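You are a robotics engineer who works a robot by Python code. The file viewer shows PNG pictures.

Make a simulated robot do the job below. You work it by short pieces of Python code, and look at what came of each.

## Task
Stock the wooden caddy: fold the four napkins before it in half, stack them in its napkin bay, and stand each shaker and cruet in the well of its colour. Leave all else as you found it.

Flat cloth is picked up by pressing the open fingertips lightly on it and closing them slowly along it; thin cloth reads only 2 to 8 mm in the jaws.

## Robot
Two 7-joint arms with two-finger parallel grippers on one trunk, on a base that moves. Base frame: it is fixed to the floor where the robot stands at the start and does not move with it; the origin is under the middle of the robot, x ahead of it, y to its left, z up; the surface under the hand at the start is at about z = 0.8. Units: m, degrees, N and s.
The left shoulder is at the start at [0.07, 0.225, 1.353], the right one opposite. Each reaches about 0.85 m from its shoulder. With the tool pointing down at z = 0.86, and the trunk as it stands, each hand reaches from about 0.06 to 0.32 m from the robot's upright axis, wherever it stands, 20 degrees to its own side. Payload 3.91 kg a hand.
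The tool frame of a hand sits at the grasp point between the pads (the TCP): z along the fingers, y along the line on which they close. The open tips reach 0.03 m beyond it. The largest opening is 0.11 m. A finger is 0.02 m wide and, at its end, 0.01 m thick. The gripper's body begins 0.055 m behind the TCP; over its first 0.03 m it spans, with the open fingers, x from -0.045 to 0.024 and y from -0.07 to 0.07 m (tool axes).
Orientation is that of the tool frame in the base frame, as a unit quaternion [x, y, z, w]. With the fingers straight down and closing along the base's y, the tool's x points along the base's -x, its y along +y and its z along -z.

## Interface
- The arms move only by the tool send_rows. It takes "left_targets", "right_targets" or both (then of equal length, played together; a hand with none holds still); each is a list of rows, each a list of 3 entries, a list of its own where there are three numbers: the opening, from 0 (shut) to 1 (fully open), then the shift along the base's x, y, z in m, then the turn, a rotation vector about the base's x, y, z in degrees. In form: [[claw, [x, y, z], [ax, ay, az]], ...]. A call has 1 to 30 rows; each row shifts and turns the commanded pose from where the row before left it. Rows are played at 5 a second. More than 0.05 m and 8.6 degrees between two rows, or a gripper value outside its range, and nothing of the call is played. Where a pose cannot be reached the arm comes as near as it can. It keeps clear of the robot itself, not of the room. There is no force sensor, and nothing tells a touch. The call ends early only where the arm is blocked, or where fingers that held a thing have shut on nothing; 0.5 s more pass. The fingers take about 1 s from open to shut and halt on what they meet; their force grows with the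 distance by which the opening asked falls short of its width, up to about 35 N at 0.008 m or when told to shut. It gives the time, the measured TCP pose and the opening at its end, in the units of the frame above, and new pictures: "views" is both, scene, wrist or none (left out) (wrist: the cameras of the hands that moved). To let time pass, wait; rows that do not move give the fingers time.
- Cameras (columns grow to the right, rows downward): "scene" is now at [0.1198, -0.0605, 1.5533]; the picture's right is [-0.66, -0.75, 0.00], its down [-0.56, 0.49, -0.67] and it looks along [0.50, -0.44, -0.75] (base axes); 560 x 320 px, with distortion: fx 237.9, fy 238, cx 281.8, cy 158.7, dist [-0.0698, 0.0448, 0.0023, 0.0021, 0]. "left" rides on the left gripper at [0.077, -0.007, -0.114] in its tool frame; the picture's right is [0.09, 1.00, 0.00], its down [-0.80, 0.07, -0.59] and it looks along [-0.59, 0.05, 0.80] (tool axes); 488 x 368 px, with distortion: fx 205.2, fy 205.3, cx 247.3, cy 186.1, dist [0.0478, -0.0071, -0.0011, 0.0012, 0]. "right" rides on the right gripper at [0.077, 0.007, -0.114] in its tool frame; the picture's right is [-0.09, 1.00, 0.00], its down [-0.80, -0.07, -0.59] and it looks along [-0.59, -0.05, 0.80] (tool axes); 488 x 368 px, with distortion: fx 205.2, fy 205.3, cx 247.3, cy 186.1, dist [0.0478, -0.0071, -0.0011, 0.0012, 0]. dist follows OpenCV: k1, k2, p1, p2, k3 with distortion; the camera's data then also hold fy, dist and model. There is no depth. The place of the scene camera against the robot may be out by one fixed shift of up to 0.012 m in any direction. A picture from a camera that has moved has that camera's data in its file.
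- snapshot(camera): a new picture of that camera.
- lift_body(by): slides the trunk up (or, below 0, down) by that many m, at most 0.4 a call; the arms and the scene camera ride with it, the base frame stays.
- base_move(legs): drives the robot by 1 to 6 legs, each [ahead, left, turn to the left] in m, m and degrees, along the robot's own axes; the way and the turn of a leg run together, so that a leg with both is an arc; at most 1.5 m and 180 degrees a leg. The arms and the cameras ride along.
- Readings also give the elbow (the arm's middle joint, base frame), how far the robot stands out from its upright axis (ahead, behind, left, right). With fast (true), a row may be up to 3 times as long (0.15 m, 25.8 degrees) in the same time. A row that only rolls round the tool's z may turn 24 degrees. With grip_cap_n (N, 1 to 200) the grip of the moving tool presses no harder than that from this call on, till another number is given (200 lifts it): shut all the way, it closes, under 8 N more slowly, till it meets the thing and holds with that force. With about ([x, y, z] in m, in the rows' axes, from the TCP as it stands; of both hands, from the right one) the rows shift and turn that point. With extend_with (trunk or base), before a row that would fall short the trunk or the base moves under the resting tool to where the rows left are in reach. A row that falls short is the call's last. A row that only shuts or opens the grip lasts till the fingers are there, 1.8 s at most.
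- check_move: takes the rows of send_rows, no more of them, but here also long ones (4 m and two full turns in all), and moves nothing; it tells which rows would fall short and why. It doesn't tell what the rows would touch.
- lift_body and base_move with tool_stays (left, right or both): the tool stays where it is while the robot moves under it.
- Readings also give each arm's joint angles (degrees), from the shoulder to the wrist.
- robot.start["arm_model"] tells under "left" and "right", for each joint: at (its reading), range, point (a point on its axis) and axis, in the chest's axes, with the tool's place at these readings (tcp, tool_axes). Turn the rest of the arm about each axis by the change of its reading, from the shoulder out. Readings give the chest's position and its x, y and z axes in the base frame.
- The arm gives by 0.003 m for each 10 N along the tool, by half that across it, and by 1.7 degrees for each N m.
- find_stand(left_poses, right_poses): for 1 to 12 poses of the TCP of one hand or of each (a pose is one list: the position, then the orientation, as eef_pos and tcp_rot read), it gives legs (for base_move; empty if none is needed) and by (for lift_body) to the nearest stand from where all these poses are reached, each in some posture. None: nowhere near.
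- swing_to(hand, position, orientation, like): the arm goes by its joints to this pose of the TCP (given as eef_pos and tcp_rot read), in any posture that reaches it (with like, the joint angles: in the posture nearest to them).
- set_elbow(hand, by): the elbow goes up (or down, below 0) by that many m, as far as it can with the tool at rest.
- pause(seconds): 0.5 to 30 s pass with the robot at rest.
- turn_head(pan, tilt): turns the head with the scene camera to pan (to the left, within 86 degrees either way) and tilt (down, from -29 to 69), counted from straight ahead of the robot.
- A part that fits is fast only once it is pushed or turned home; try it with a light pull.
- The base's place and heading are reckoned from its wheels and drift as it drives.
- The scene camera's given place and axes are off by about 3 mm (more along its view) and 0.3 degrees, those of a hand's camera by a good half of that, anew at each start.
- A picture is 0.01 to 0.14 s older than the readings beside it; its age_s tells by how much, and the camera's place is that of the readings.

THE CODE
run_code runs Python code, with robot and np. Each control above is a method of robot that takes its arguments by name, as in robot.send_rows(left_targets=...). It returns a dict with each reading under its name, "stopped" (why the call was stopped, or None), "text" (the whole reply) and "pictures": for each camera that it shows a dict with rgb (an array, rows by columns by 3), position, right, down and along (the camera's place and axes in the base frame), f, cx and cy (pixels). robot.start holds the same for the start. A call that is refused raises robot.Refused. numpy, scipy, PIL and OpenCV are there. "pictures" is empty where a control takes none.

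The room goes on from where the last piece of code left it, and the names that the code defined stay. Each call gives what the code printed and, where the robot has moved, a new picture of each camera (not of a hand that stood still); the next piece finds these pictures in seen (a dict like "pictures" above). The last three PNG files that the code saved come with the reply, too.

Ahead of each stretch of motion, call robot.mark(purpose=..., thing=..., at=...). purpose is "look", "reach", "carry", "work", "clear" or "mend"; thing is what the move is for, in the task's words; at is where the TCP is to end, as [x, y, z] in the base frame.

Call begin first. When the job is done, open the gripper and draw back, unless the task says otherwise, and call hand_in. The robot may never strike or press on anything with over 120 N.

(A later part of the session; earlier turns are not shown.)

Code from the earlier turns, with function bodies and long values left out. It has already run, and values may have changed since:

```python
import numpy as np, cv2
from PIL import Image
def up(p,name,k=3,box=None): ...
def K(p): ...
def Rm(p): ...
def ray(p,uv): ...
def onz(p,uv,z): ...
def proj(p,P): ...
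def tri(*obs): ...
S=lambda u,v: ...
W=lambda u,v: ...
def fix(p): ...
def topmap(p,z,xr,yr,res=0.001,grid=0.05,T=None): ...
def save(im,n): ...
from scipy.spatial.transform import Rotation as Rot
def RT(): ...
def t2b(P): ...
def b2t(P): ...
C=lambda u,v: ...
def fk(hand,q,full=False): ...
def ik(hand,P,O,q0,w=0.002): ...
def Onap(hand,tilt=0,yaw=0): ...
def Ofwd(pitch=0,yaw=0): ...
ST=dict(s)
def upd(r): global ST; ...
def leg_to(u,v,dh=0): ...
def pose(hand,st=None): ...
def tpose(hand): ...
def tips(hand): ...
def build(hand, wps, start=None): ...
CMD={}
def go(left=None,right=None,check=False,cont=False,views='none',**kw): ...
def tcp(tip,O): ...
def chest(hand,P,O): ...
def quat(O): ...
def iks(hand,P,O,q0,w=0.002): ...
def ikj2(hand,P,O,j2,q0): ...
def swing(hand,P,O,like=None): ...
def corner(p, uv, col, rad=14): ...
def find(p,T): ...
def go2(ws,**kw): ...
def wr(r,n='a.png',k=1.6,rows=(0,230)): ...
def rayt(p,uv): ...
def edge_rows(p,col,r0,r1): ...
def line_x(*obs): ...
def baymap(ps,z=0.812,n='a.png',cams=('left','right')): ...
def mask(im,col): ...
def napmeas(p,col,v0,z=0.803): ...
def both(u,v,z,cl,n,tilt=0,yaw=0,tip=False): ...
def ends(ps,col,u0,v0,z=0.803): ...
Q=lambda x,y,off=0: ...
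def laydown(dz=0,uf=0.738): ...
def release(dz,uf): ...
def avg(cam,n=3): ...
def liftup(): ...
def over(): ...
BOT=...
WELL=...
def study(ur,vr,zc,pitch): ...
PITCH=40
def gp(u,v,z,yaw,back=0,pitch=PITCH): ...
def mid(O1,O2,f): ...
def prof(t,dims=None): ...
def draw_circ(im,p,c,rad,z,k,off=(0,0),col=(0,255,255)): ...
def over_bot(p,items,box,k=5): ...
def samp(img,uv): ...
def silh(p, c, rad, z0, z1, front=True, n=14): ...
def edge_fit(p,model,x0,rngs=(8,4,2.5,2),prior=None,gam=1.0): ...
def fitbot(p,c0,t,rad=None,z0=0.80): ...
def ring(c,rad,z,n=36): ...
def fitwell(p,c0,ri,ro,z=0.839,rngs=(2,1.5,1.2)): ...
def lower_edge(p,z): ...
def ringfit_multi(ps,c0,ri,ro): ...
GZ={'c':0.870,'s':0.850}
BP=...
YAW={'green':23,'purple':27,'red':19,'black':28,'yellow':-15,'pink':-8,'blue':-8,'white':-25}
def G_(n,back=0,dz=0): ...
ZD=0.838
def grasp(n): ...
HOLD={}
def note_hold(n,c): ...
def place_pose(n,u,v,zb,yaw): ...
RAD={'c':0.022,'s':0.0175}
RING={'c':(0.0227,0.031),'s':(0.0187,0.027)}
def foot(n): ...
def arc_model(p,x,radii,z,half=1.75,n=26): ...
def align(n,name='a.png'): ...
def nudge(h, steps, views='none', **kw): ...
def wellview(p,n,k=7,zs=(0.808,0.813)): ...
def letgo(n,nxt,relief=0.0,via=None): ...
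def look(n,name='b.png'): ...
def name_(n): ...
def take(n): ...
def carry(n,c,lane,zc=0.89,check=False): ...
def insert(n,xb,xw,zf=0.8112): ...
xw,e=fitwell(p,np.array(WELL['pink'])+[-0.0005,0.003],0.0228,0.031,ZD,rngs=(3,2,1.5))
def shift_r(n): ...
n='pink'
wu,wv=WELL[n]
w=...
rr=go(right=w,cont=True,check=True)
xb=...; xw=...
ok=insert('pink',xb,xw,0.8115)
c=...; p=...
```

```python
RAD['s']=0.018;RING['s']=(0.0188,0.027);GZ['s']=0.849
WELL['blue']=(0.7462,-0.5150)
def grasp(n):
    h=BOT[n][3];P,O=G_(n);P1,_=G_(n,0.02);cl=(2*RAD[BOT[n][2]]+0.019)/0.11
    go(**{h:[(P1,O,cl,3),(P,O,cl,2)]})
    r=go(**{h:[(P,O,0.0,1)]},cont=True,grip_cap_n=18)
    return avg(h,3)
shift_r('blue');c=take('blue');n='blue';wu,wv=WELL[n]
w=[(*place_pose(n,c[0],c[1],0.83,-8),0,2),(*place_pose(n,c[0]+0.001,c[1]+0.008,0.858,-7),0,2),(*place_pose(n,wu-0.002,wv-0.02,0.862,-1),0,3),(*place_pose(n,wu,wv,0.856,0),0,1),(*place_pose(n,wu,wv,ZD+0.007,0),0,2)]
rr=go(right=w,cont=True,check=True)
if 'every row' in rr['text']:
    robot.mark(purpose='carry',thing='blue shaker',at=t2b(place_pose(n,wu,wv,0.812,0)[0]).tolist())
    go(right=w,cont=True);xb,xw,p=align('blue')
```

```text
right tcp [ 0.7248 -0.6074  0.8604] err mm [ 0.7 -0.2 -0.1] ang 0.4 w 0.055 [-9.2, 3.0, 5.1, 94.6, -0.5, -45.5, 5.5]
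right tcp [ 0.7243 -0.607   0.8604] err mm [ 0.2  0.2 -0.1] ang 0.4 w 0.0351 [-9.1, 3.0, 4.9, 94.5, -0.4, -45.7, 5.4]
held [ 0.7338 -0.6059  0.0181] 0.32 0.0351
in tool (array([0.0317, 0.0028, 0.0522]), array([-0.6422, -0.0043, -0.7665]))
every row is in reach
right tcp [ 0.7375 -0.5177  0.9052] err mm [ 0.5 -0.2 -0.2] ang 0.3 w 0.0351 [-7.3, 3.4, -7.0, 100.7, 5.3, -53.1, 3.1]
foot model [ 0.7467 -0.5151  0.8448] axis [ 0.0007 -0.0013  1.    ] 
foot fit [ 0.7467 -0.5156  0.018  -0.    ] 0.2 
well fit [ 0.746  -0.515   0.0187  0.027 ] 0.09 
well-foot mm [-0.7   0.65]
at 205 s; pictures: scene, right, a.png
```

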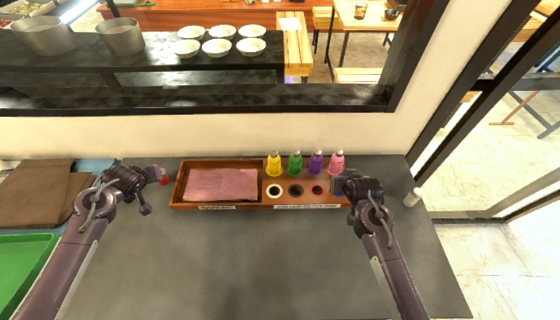

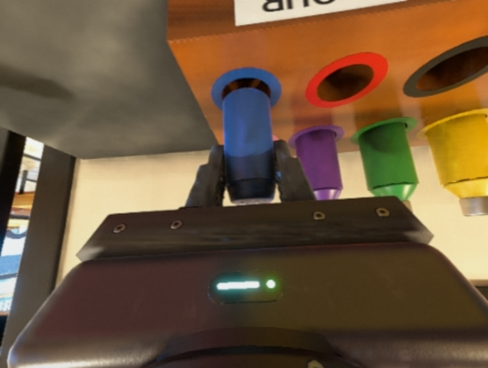

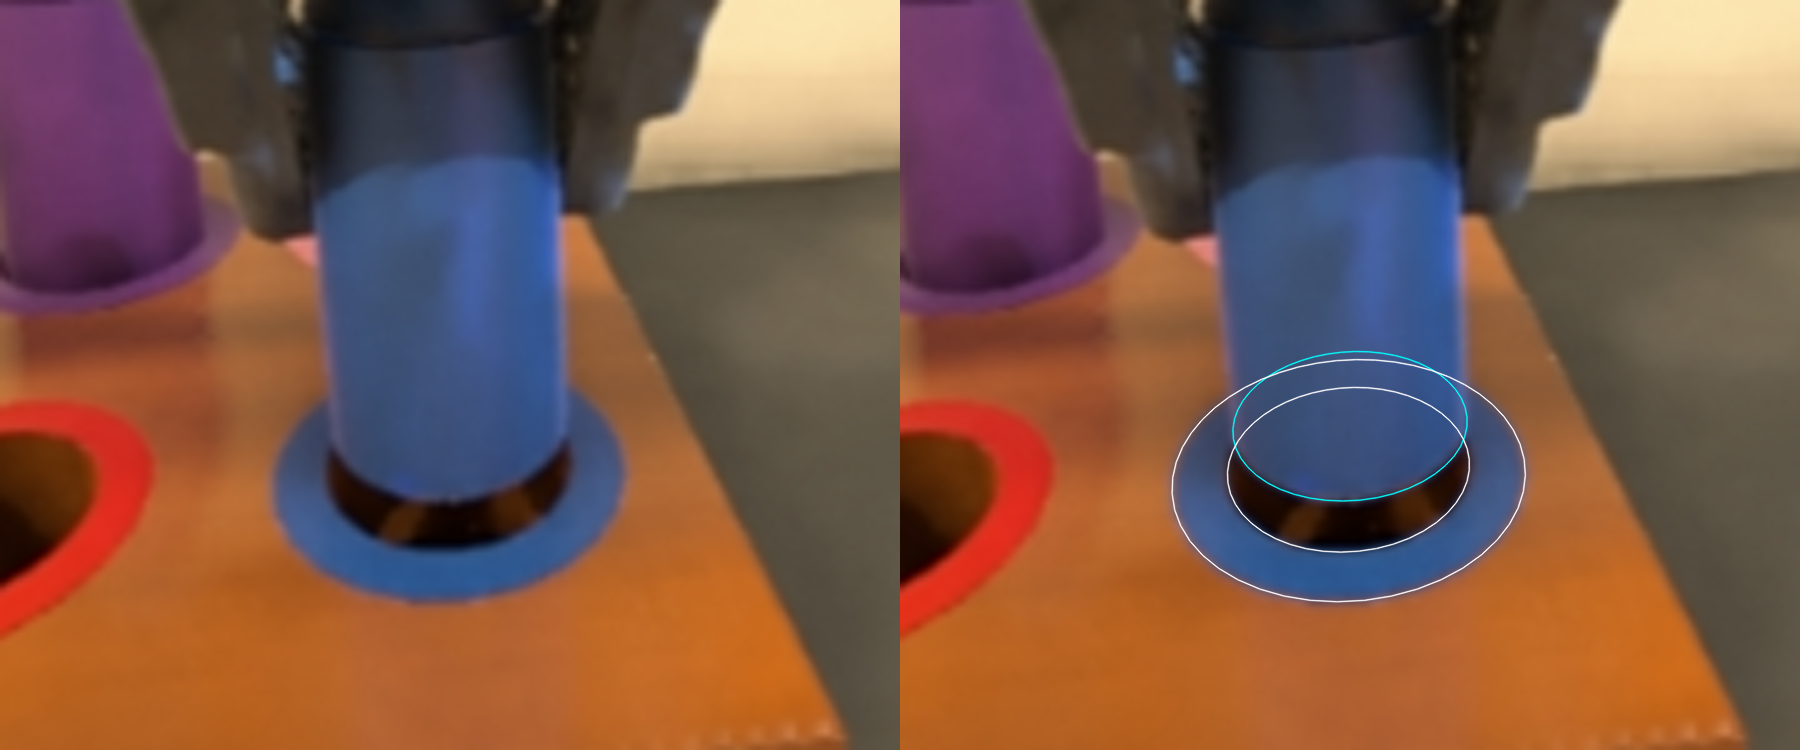

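```python
ok=insert('blue',xb,xw,0.8115);print(ok)
if ok:
    BP['white']=(0.720,-0.766)
    q=letgo('blue','white',via=[0.675,-0.625,0.94]);up(q['rgb'][0:220][::-1,::-1],'a.png',2)
    c,p=look('white');BP['white']=tuple(c)
```

```text
right tcp [ 0.7362 -0.5165  0.8944] err mm [-0.1  0.4 -0.2] ang 0.3 w 0.0351 [-7.5, 3.3, -7.3, 99.1, 5.5, -51.4, 3.2]
entry [ 0.7454 -0.5139  0.834 ] [-0.5802  0.5939 -0.003 ]
right tcp [ 0.7365 -0.5171  0.8724] err mm [ 0.3 -0.2  0.3] ang 0.3 w 0.0351 [-7.2, 3.1, -7.1, 95.3, 5.0, -47.8, 3.5]
seat (array([ 0.7458, -0.5145,  0.812 ]), array([-0.0012, -0.0017,  1.    ])) [-0.2523 -0.0326  0.4939]
True
right tcp [ 0.6817 -0.5164  0.9372] err mm [ 0.1  0.2 -0.1] ang 0.4 w 0.0451 [-17.4, 5.8, -9.0, 114.7, 9.1, -56.8, 1.9]
right tcp [ 0.6618 -0.739   0.9256] err mm [ 0.1 -0.2 -0. ] ang 0.3 w 0.0634 [-14.7, 1.0, 24.3, 108.7, -7.4, -55.4, 11.9]
white prior (0.72, -0.766) free [ 0.7172 -0.7614  0.0182] 0.09 fixed r [ 0.717  -0.7613  0.0181] 0.13
at 212 s; pictures: scene, right, a.png, b.png
```

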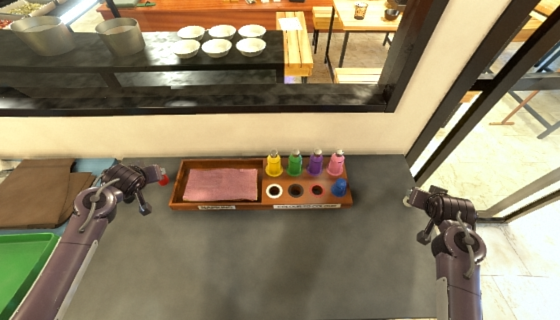

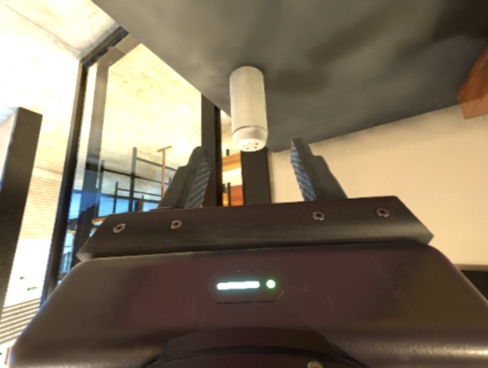

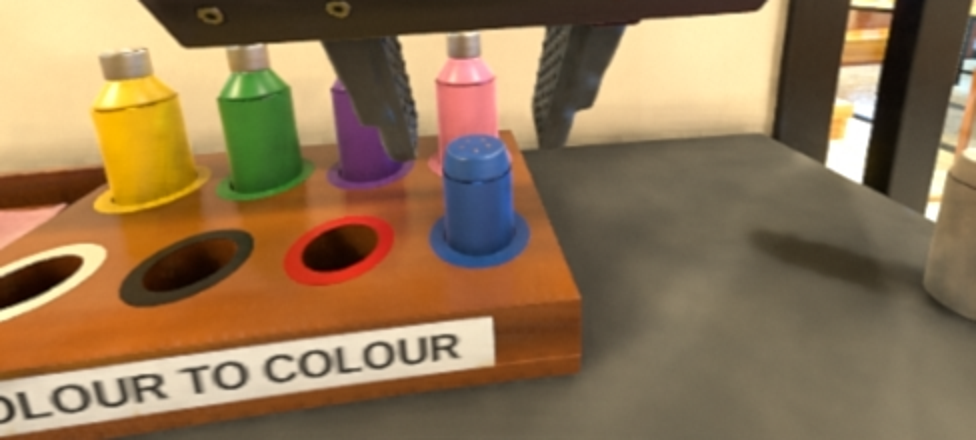

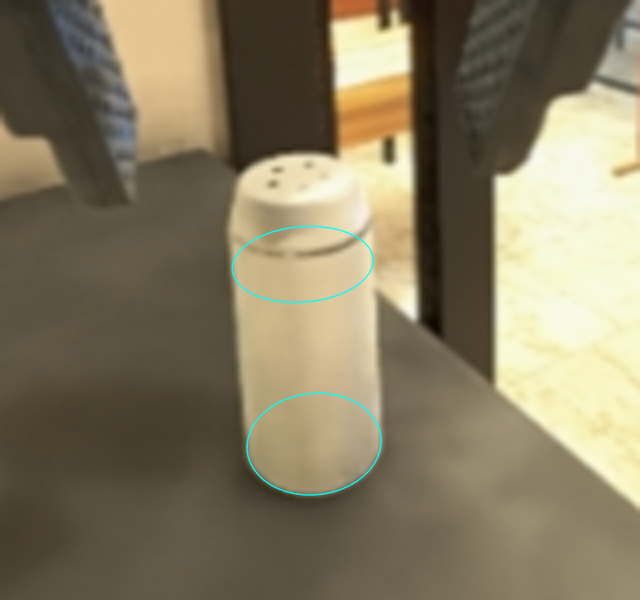

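```python
WELL['white']=(0.7437,-0.2997)
shift_r('white');c=take('white')
rr=carry('white',c,0.68,zc=0.872,check=True)
if 'every row' in rr['text']:
    carry('white',c,0.68,zc=0.872);xb,xw,p=align('white')
```

```text
right tcp [ 0.7079 -0.7581  0.8607] err mm [0.2 0.2 0.2] ang 0.6 w 0.0554 [-6.0, 5.5, 21.0, 89.2, -3.2, -45.1, 10.4]
right tcp [ 0.7076 -0.7585  0.8606] err mm [-0.1 -0.2  0.1] ang 0.7 w 0.0354 [-6.0, 5.7, 21.2, 89.1, -3.8, -45.2, 10.3]
held [ 0.7178 -0.7602  0.018 ] 0.13 0.0354
in tool (array([0.0315, 0.0033, 0.0527]), array([-0.6464, -0.01  , -0.7629]))
every row is in reach
right tcp [ 0.7336 -0.3024  0.9053] err mm [-0.7  1.6 -0.3] ang 0.4 w 0.0352 [2.7, -6.3, -35.7, 86.9, 32.0, -50.0, -8.2]
foot model [ 0.7432 -0.2984  0.8447] axis [-0.0046  0.0057  1.    ] 
foot fit [ 0.7439 -0.2991  0.0182  0.0011] 0.07 
well fit [ 0.7438 -0.2986  0.0188  0.0272] 0.08 
well-foot mm [-0.08  0.53]
at 220 s; pictures: scene, right, a.png
```

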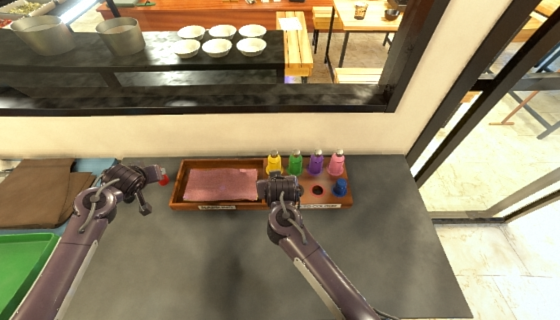

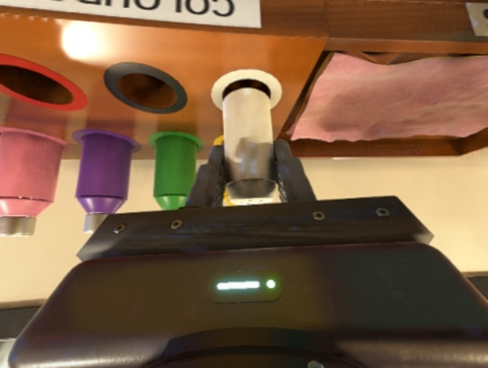

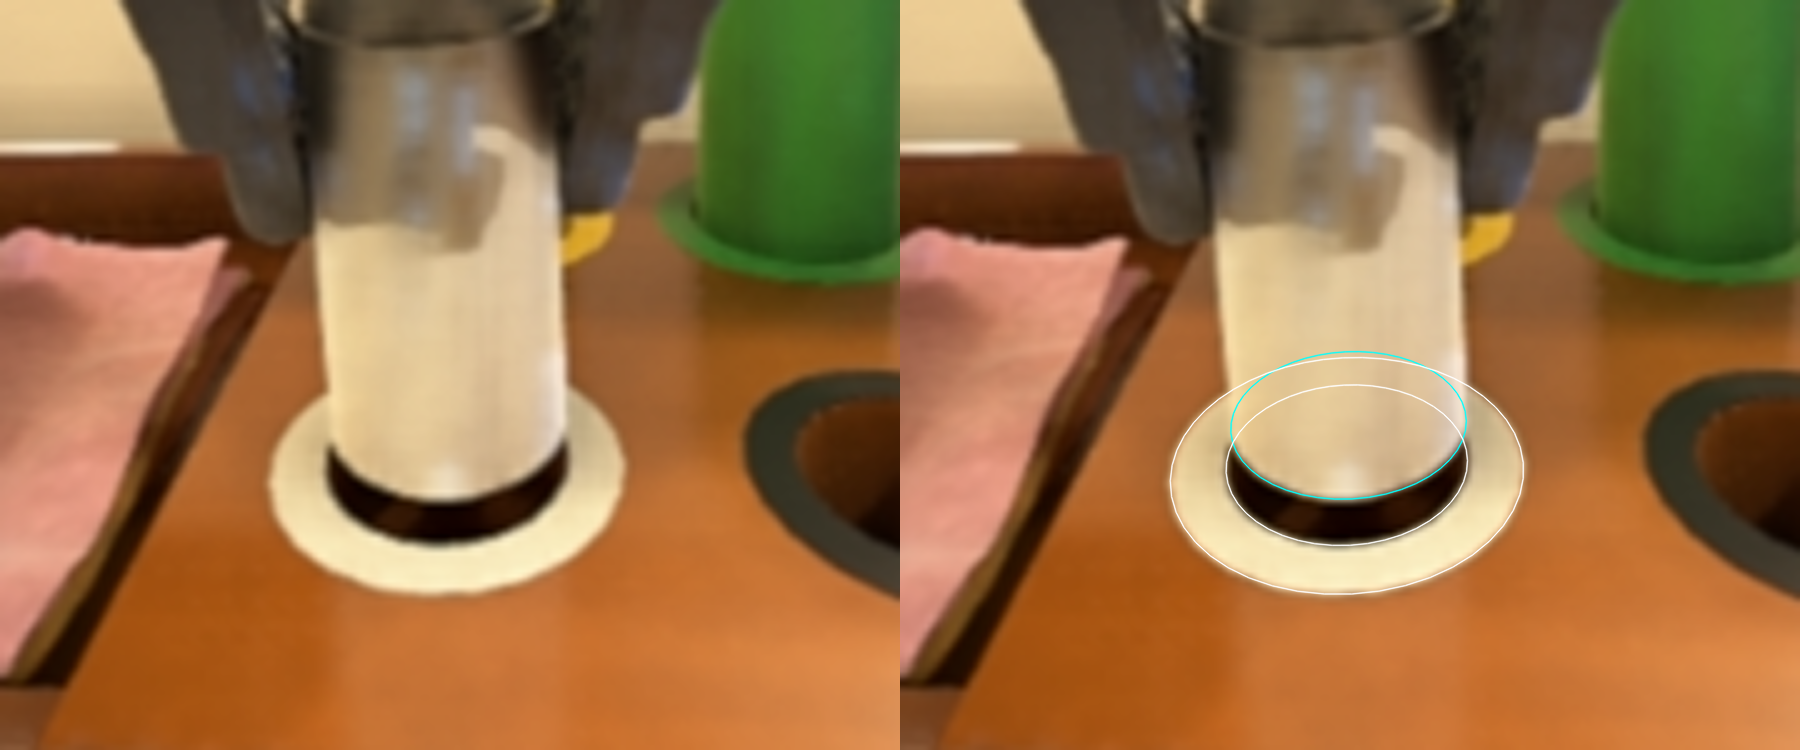

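```python
ok=insert('white',xb,xw,0.8115);print(ok)
if ok:
    P,O=CMD['right'];P=b2t(P);O=RT().T@O;cl=(0.036+0.009)/0.11
    robot.mark(purpose='clear',thing='white shaker',at=t2b([0.60,-0.66,0.99]).tolist())
    go(right=[(P,O,cl,1),(P-0.02*O[:,2],O,cl,2),(P-0.085*O[:,2],O,cl,2),(np.array([0.63,-0.40,0.975]),Ofwd(40,5),0.7,3),(np.array([0.60,-0.66,0.99]),Ofwd(40,-3),1.0,7)],cont=True)
    c,p=look('red');BP['red']=tuple(c)
```

```text
right tcp [ 0.7343 -0.3026  0.8942] err mm [-0.1  0.9 -0.7] ang 0.4 w 0.0352 [2.6, -6.7, -35.0, 85.1, 30.7, -48.6, -7.4]
entry [ 0.7438 -0.2986  0.8336] [ 0.6138 -0.7346 -0.3801]
right tcp [ 0.7342 -0.3026  0.8728] err mm [-0.3  0.9  0. ] ang 0.4 w 0.0352 [2.4, -7.1, -33.9, 81.4, 28.4, -45.0, -5.6]
seat (array([ 0.7438, -0.2985,  0.8122]), array([-0.0046,  0.0057,  1.    ])) [ 0.4862 -0.6737  0.3135]
True
right tcp [ 0.6    -0.6596  0.9899] err mm [ 0.   0.4 -0.1] ang 0.5 w 0.1096 [-20.3, -8.8, 38.6, 127.9, -57.1, -56.7, 26.9]
red prior (np.float64(0.8064234947957005), np.float64(0.1058897025075014)) free [0.8064 0.1062 0.0179] 0.1 fixed r [0.8066 0.1062 0.018 ] 0.11
at 226 s; pictures: scene, right, b.png
```

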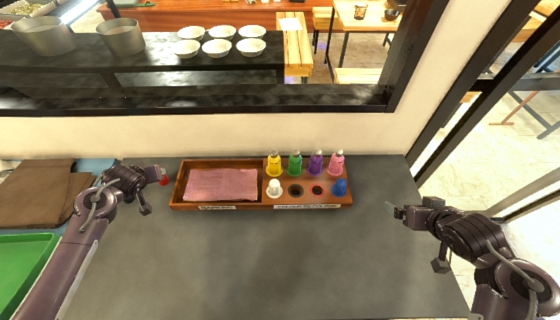

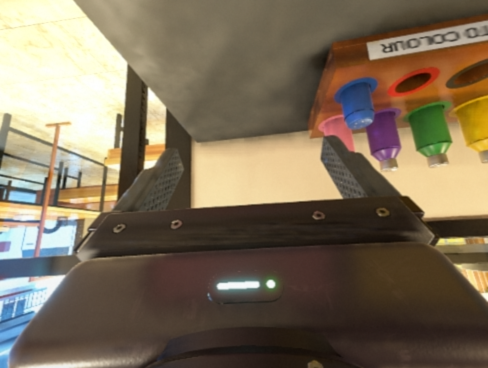

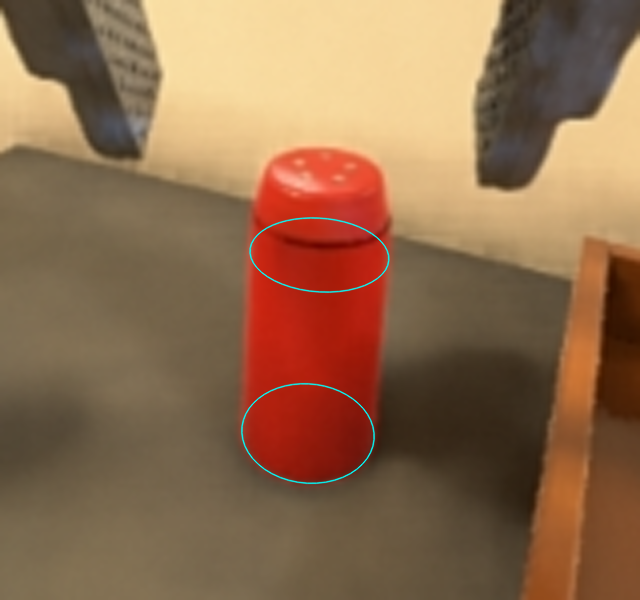

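```python
WELL['red']=(0.7463,-0.4465);WELL['black']=(0.7454,-0.3745)
robot.mark(purpose='reach',thing='red shaker',at=t2b(G_('red')[0]).tolist())
c=take('red')
rr=carry('red',c,0.68,zc=0.875,check=True)
if 'every row' in rr['text']:
    carry('red',c,0.68,zc=0.875);xb,xw,p=align('red')
```

```text
left tcp [0.7986 0.1015 0.86  ] err mm [ 1.1 -1.5 -0.5] ang 0.3 w 0.055 [8.3, 27.2, -5.2, 72.5, -11.9, -41.0, 40.7]
left tcp [0.7983 0.101  0.8602] err mm [ 0.9 -2.  -0.3] ang 0.1 w 0.0352 [8.1, 27.2, -5.1, 72.7, -11.8, -40.8, 40.8]
held [0.8081 0.1047 0.018 ] 0.2 0.0352
in tool (array([0.0307, 0.0003, 0.0529]), array([-0.6426, -0.001 , -0.7662]))
every row is in reach
left tcp [ 0.737  -0.4463  0.9044] err mm [ 1.  -1.7 -0.8] ang 0.3 w 0.0352 [23.5, -5.4, -60.9, 69.6, 23.4, -57.3, 29.1]
foot model [ 0.7472 -0.4484  0.8442] axis [0.0018 0.0047 1.    ] 
foot fit [ 0.7473 -0.4483  0.0182 -0.0002] 0.19 
well fit [ 0.7467 -0.4469  0.0188  0.0271] 0.11 
well-foot mm [-0.58  1.38]
at 236 s; pictures: scene, left, a.png
```

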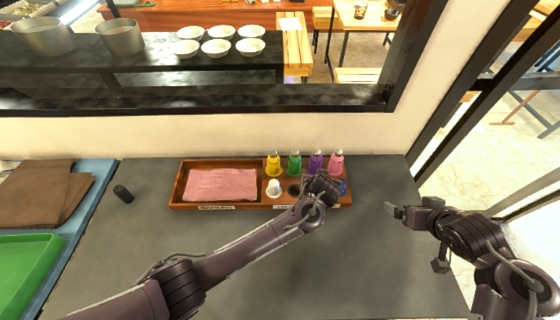

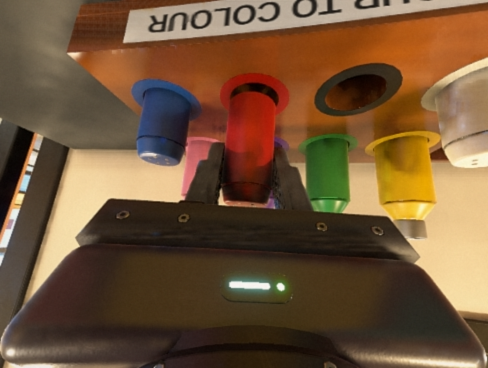

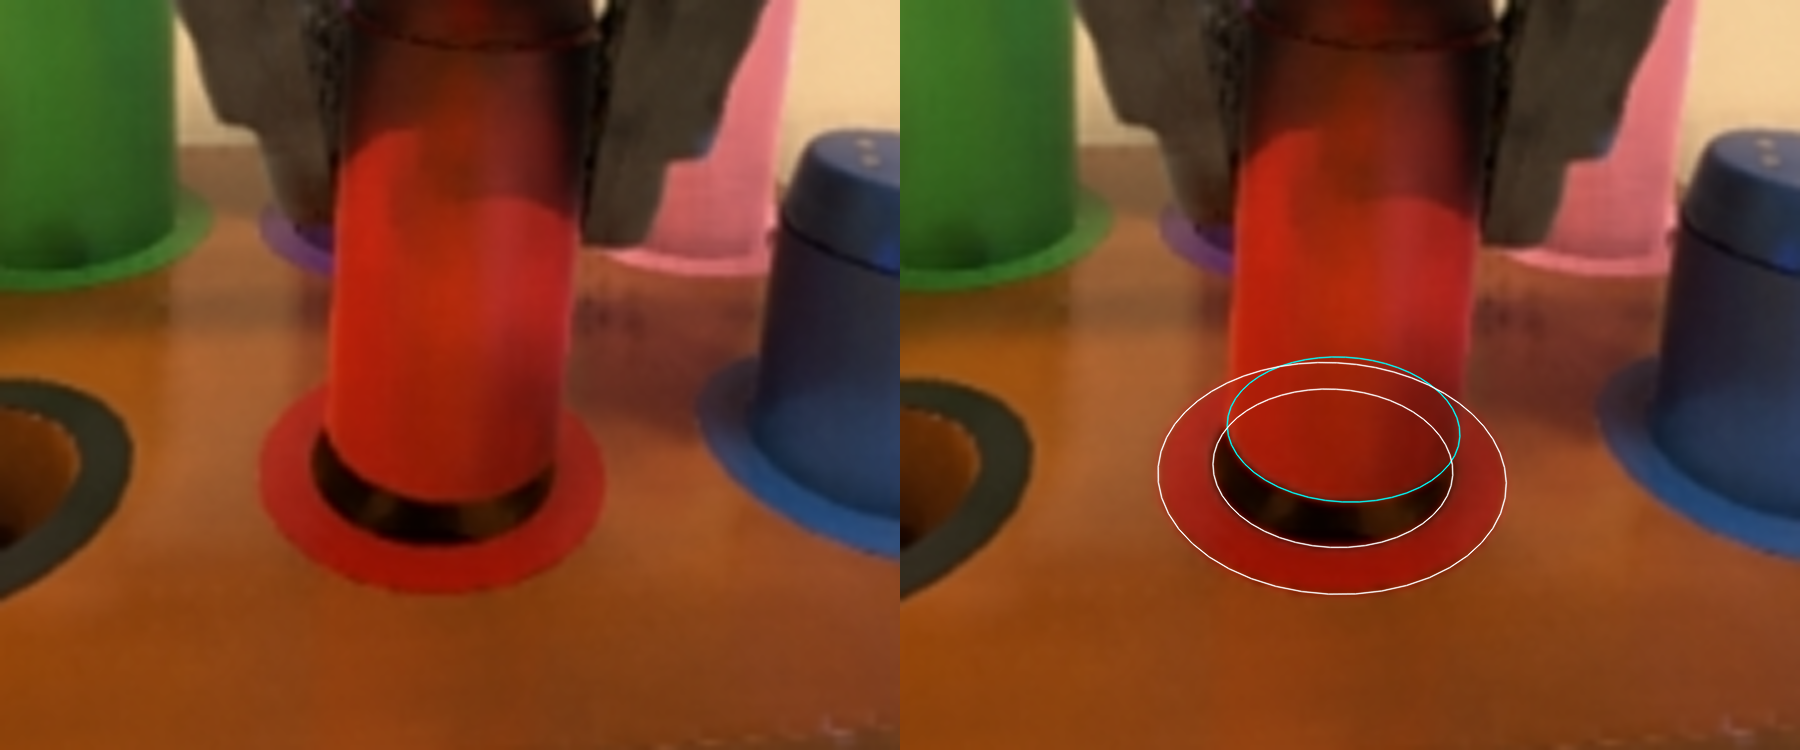

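```python
ok=insert('red',xb,xw,0.8115);print(ok)
if ok:
    q=letgo('red','black');up(q['rgb'][0:220][::-1,::-1],'a.png',2)
    c,p=look('black');BP['black']=tuple(c)
```

```text
left tcp [ 0.7362 -0.4443  0.8951] err mm [ 0.6 -1.1  0.1] ang 0.3 w 0.0352 [23.1, -5.4, -60.9, 68.4, 23.2, -55.9, 29.4]
entry [ 0.7464 -0.4465  0.8349] [-0.3914  0.606   0.8912]
left tcp [ 0.7364 -0.4443  0.8716] err mm [ 0.8 -1.1 -0. ] ang 0.3 w 0.0352 [22.7, -6.6, -60.6, 63.7, 22.5, -51.9, 30.5]
seat (array([ 0.7466, -0.4465,  0.8114]), array([0.0018, 0.0047, 1.    ])) [-0.1695  0.5785  0.7824]
True
left tcp [ 0.6825 -0.4337  0.9366] err mm [ 0.3 -1.9 -0.1] ang 0.3 w 0.0451 [22.2, 2.3, -69.7, 85.8, 32.6, -66.8, 27.8]
left tcp [0.6761 0.1766 0.9253] err mm [ 0.3 -1.9 -0.3] ang 0.5 w 0.0642 [-16.0, 26.5, 21.0, 99.1, -24.1, -49.0, 47.6]
black prior (0.7325, 0.2087) free [0.7336 0.2091 0.0176] 0.06 fixed r [0.7339 0.2092 0.0178] 0.08
at 245 s; pictures: scene, left, a.png, b.png
```

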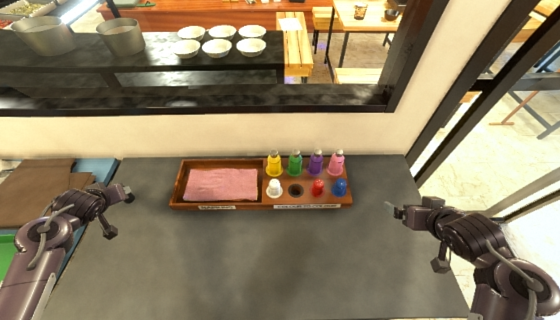

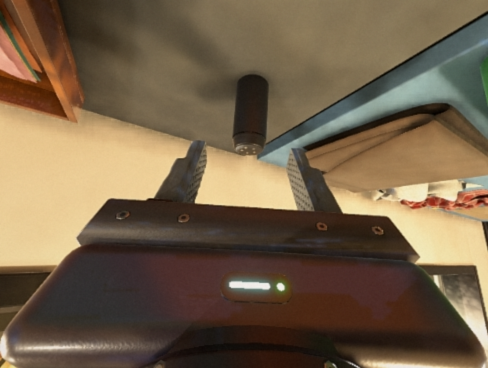

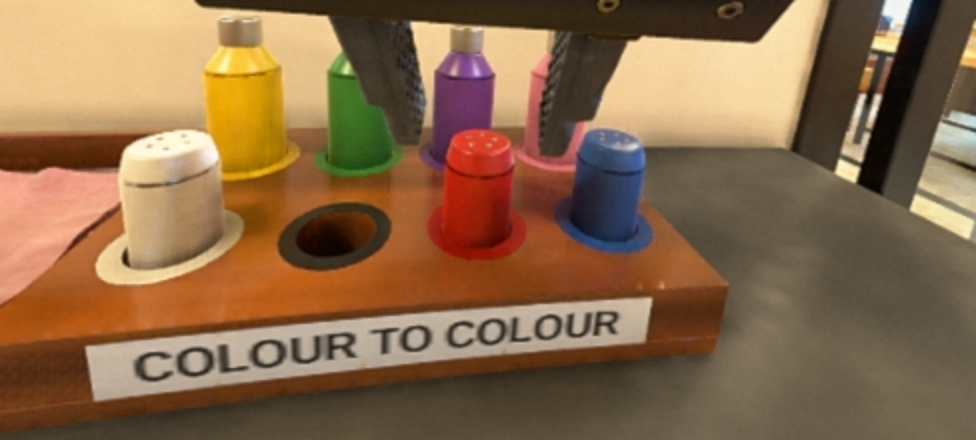

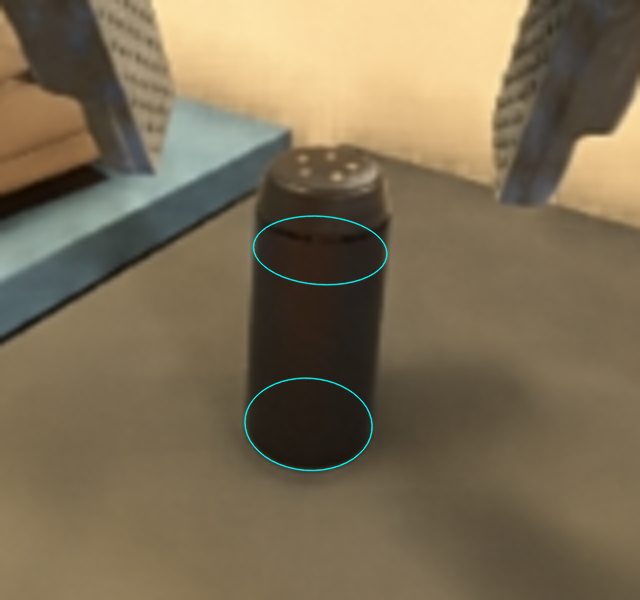

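```python
c=take('black')
rr=carry('black',c,0.68,zc=0.875,check=True)
if 'every row' in rr['text']:
    carry('black',c,0.68,zc=0.875);xb,xw,p=align('black')
    im=np.array(Image.open('a.png')).astype(float);save((np.clip(im/255*1.6,0,1)**0.6*255).astype(np.uint8),'a.png')
```

```text
left tcp [0.7258 0.2048 0.8607] err mm [0.5 0.  0.2] ang 0.4 w 0.0552 [-3.1, 29.5, 10.5, 76.8, -15.4, -39.7, 42.3]
left tcp [0.7253 0.2049 0.8603] err mm [-0.1  0.2 -0.2] ang 0.4 w 0.0354 [-3.3, 29.5, 10.4, 76.9, -15.0, -39.5, 42.1]
held [0.7342 0.2095 0.0179] 0.28 0.0354
in tool (array([ 0.0311, -0.0003,  0.0527]), array([-0.6429,  0.0034, -0.7659]))
every row is in reach
STOPPED stopped in row 11 (left hand): the held thing left the tool; the commanded pose is now the measured one
left tcp [0.6704 0.0242 0.9354] err mm [-65.1 396.8  30.1] ang 25.7 w 0.0261 [-21.3, 27.3, 2.2, 113.8, -9.0, -54.5, 41.5]
foot model [0.6804 0.0274 0.8752] axis [-0.0038 -0.0095  0.9999] 
foot fit [ 0.6819  0.0283  0.0195 -0.0009] 0.21 
well fit [ 0.7454 -0.3745  0.0188  0.027 ] 0.0 
well-foot mm [  63.47 -402.82]
at 250 s; pictures: scene, left, a.png
```

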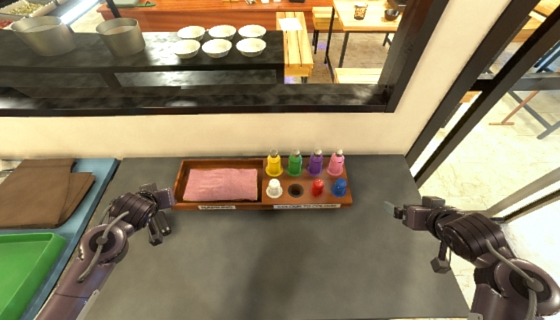

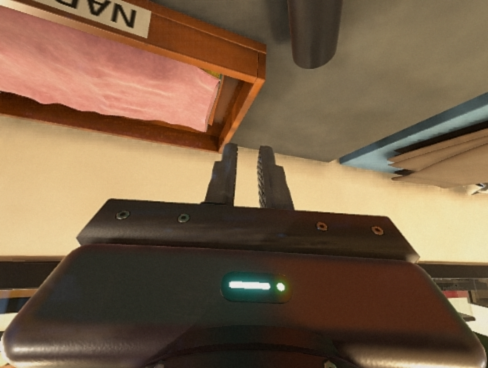

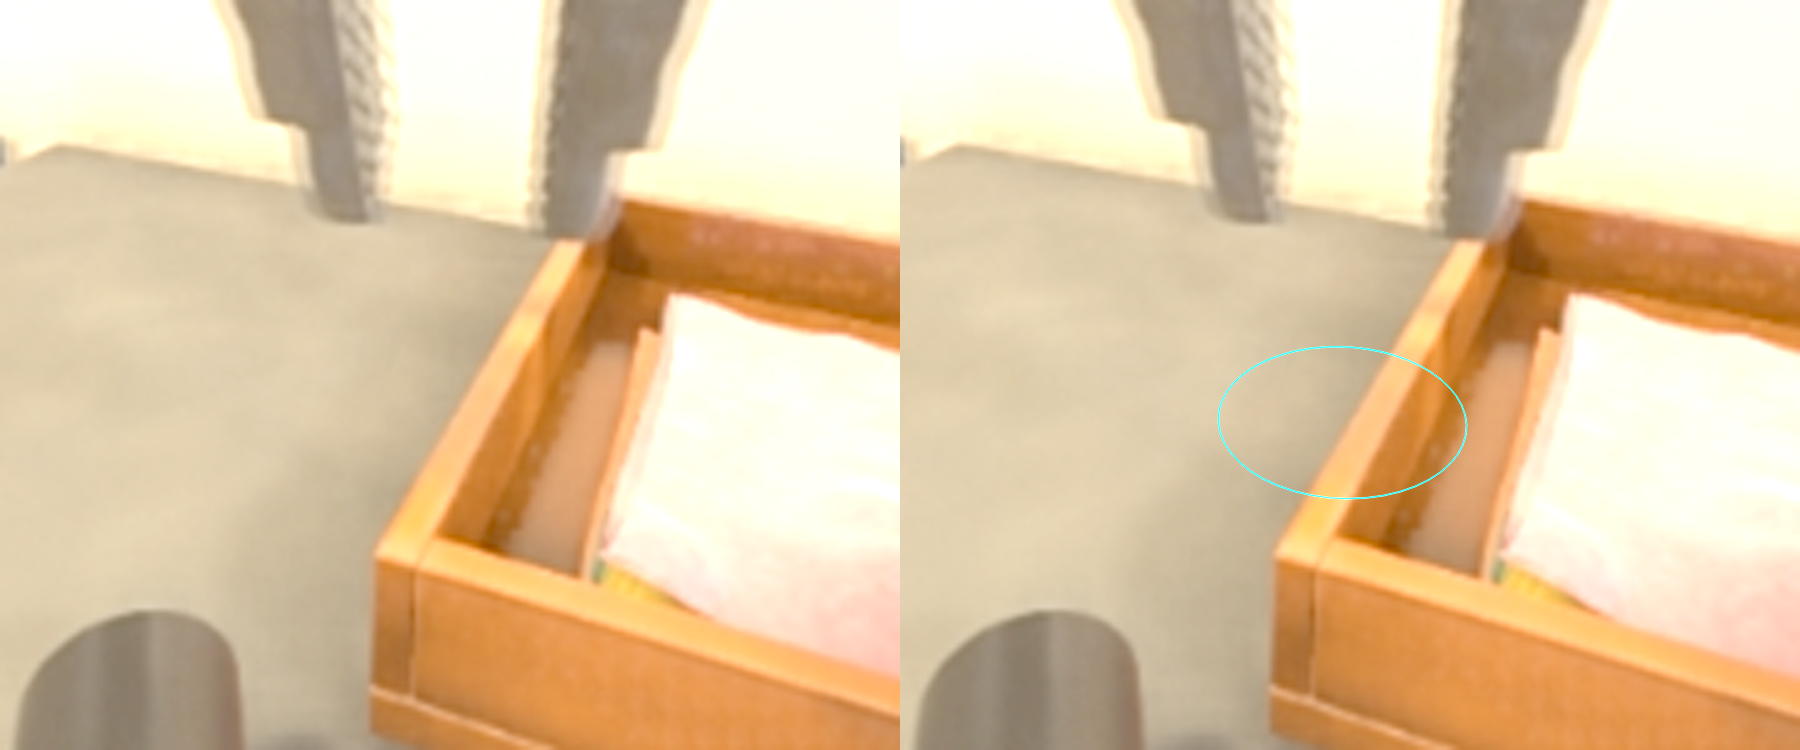

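```python
L1=avg('left',3);Sc=avg('scene',4);Rr=avg('right',3)
print(ST['time_s'],ST['left_width'],tpose('left')[0])
up(L1,'a.png',2);up(Sc,'b.png',6,(70,150,280,300))
L2=avg('left',3);print(np.abs(L1['rgb'].astype(int)-L2['rgb'])[0:80,270:360].mean(),ST['time_s'])
save(topmap(L2,0.818,(0.5,0.8),(-0.1,0.25),res=0.0004,T=t2b),'c.png')
```

```text
250.0 0.0261 [0.6704 0.0242 0.9354]
3.466111111111111 250.0
at 251 s; pictures: a.png, b.png, c.png
```

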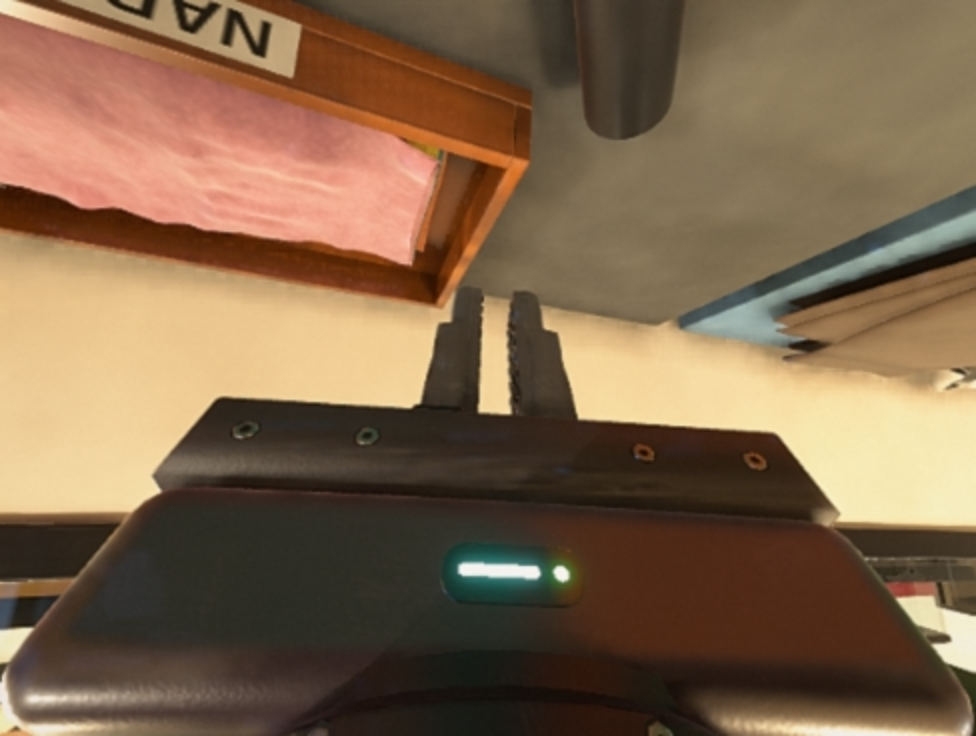

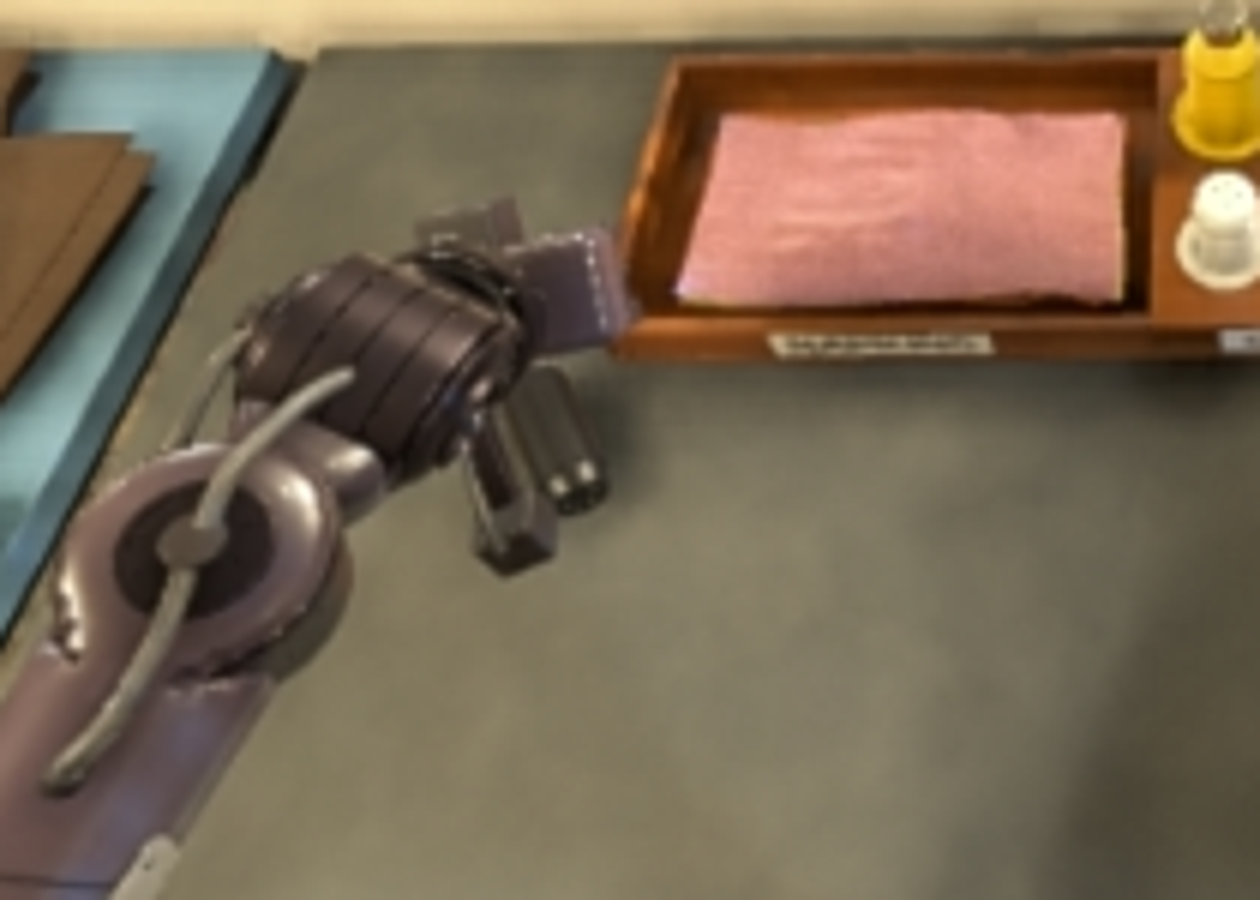

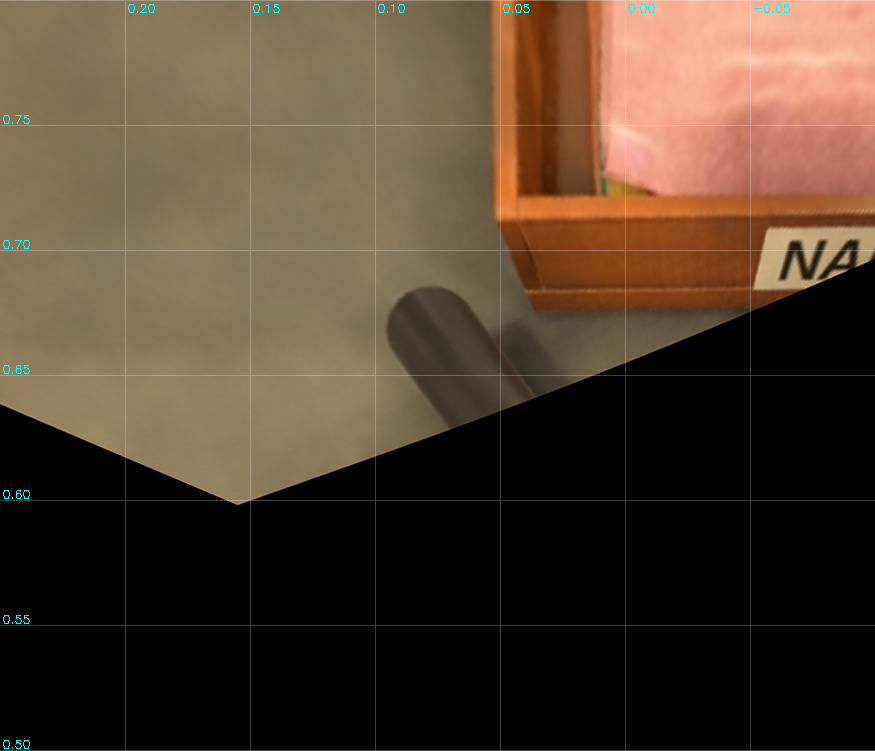

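```python
# the two side edges in the hand picture and the ends in the head picture
Z6=lambda x,y:((x+.5)/6-.5+70,(y+.5)/6-.5+150)
capc=b2t(onz(Sc,Z6(580,493),0.818));print('cap face',capc)
print('far end top',b2t(onz(L2,(310,69),0.836)),b2t(onz(Sc,Z6(547,364),0.834)))
for q in ((575/2,0),(582/2,110/2),(686/2,0),(672/2,105/2)): print(b2t(onz(L2,q,0.818)))
def Opick(pitch,yaw,roll): return Ofwd(pitch,yaw)@Rot.from_euler('z',roll,degrees=True).as_matrix()
ay=36;g=np.array([0.630,0.042,0.819])
O1=Opick(50,ay,180);Ppre=g-(0.010+0.085)*O1[:,2];print(Ppre,tpose('left')[0])
P0_,O0_=tpose('left')
w=[(P0_+(Ppre-P0_)*f+[0,0,0.03*np.sin(np.pi*f)+0.02*f],Opick(40+10*f,16+(ay-16)*f,180*f),0.2+0.35*f,6) for f in (0.25,0.5,0.75,1.0)]
go(left=w+[(Ppre,O1,0.55,1),(g-0.01*O1[:,2],O1,0.55,3)],check=True)
```

```text
cap face [0.603  0.0327 0.818 ]
far end top [0.6671 0.0735 0.836 ] [0.6677 0.0635 0.834 ]
[0.6411 0.0366 0.818 ]
[0.6766 0.0612 0.818 ]
[0.6284 0.0707 0.818 ]
[0.661 0.095 0.818]
[ 0.5711 -0.0008  0.8801] [0.6704 0.0242 0.9354]
every row is in reach
at 251 s; pictures: scene, left
```

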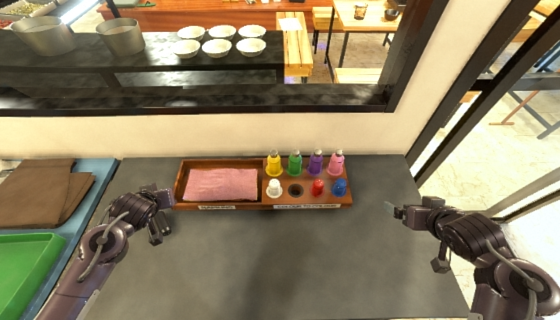

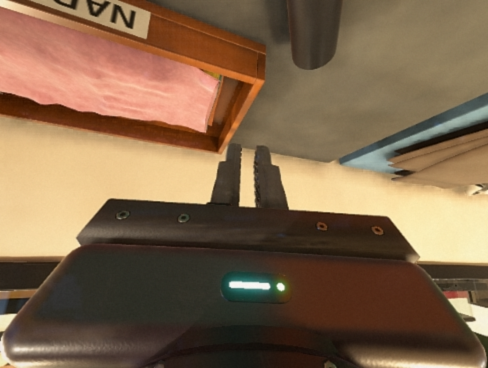

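```python
ay=35.7;g=np.array([0.629,0.049,0.819]);O1=Opick(50,ay,180);Ppre=g-(0.010+0.085)*O1[:,2]
w=[(P0_+(Ppre-P0_)*f+[0,0,0.03*np.sin(np.pi*f)+0.02*f*(f<1)],Opick(40+10*f,16+(ay-16)*f,180*f),0.2+0.35*f,6) for f in (0.25,0.5,0.75,1.0)]
robot.mark(purpose='mend',thing='black shaker',at=t2b(g-0.01*O1[:,2]).tolist())
go(left=w)
p=avg('left',4);PB=p
save(topmap(p,0.818,(0.56,0.72),(-0.04,0.14),res=0.0002,grid=0.02,T=t2b),'a.png')
```

```text
left tcp [0.5694 0.0081 0.8804] err mm [-0.5  1.5  0.3] ang 0.2 w 0.0607 [15.5, 57.7, -89.0, 109.2, 71.3, -63.7, -121.5]
at 257 s; pictures: scene, left, a.png
```

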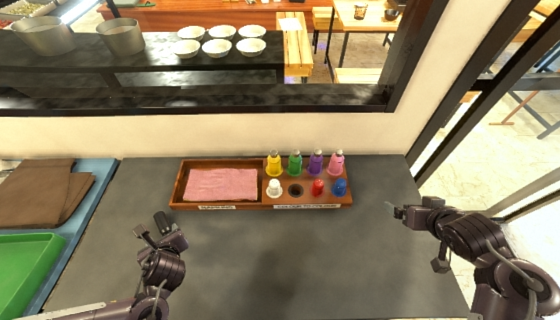

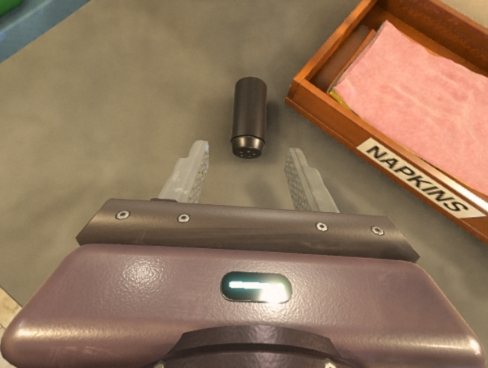

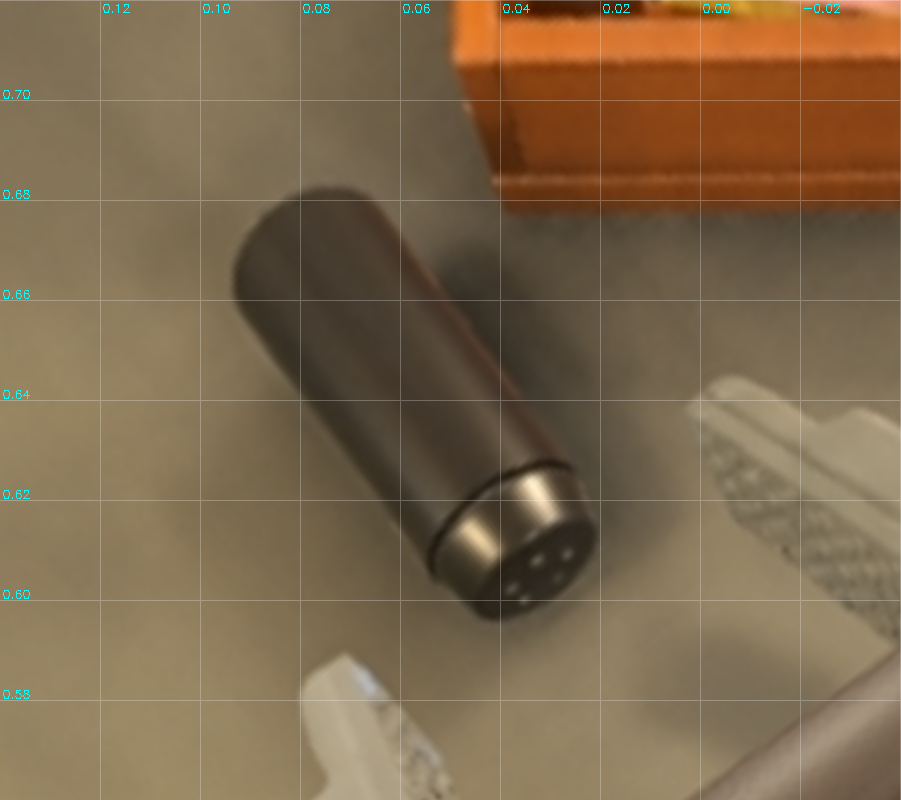

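```python
ay=36.2;foot0=np.array([0.6675,0.078,0.818]);adir=np.array([np.cos(np.radians(ay)),np.sin(np.radians(ay)),0])
g=foot0-0.046*adir+[0,0,0.0002];O1=Opick(50,ay,180);Pg=g-0.010*O1[:,2]
go(left=[(Pg-0.02*O1[:,2],O1,0.5,3),(Pg,O1,0.5,2)])
go(left=[(Pg,O1,0,1)],cont=True,grip_cap_n=32)
p=avg('left',4);PB2=p
P,O=tpose('left');HOLD['black']=(O.T@(foot0-P),O.T@(-adir));print(HOLD['black'])
save(topmap(p,0.818,(0.56,0.72),(-0.04,0.14),res=0.0002,grid=0.02,T=t2b),'a.png')
```

```text
left tcp [0.6224 0.0457 0.827 ] err mm [-1.8 -0.6  2.4] ang 0.2 w 0.0565 [13.5, 56.2, -76.8, 94.8, 40.3, -57.1, -98.1]
left tcp [0.6227 0.0463 0.8271] err mm [-1.5 -0.1  2.5] ang 0.2 w 0.0347 [13.5, 56.3, -76.7, 94.8, 40.3, -57.2, -98.1]
(array([0.0284, 0.0007, 0.0478]), array([-0.6448,  0.0022, -0.7644]))
at 259 s; pictures: scene, left, a.png
```

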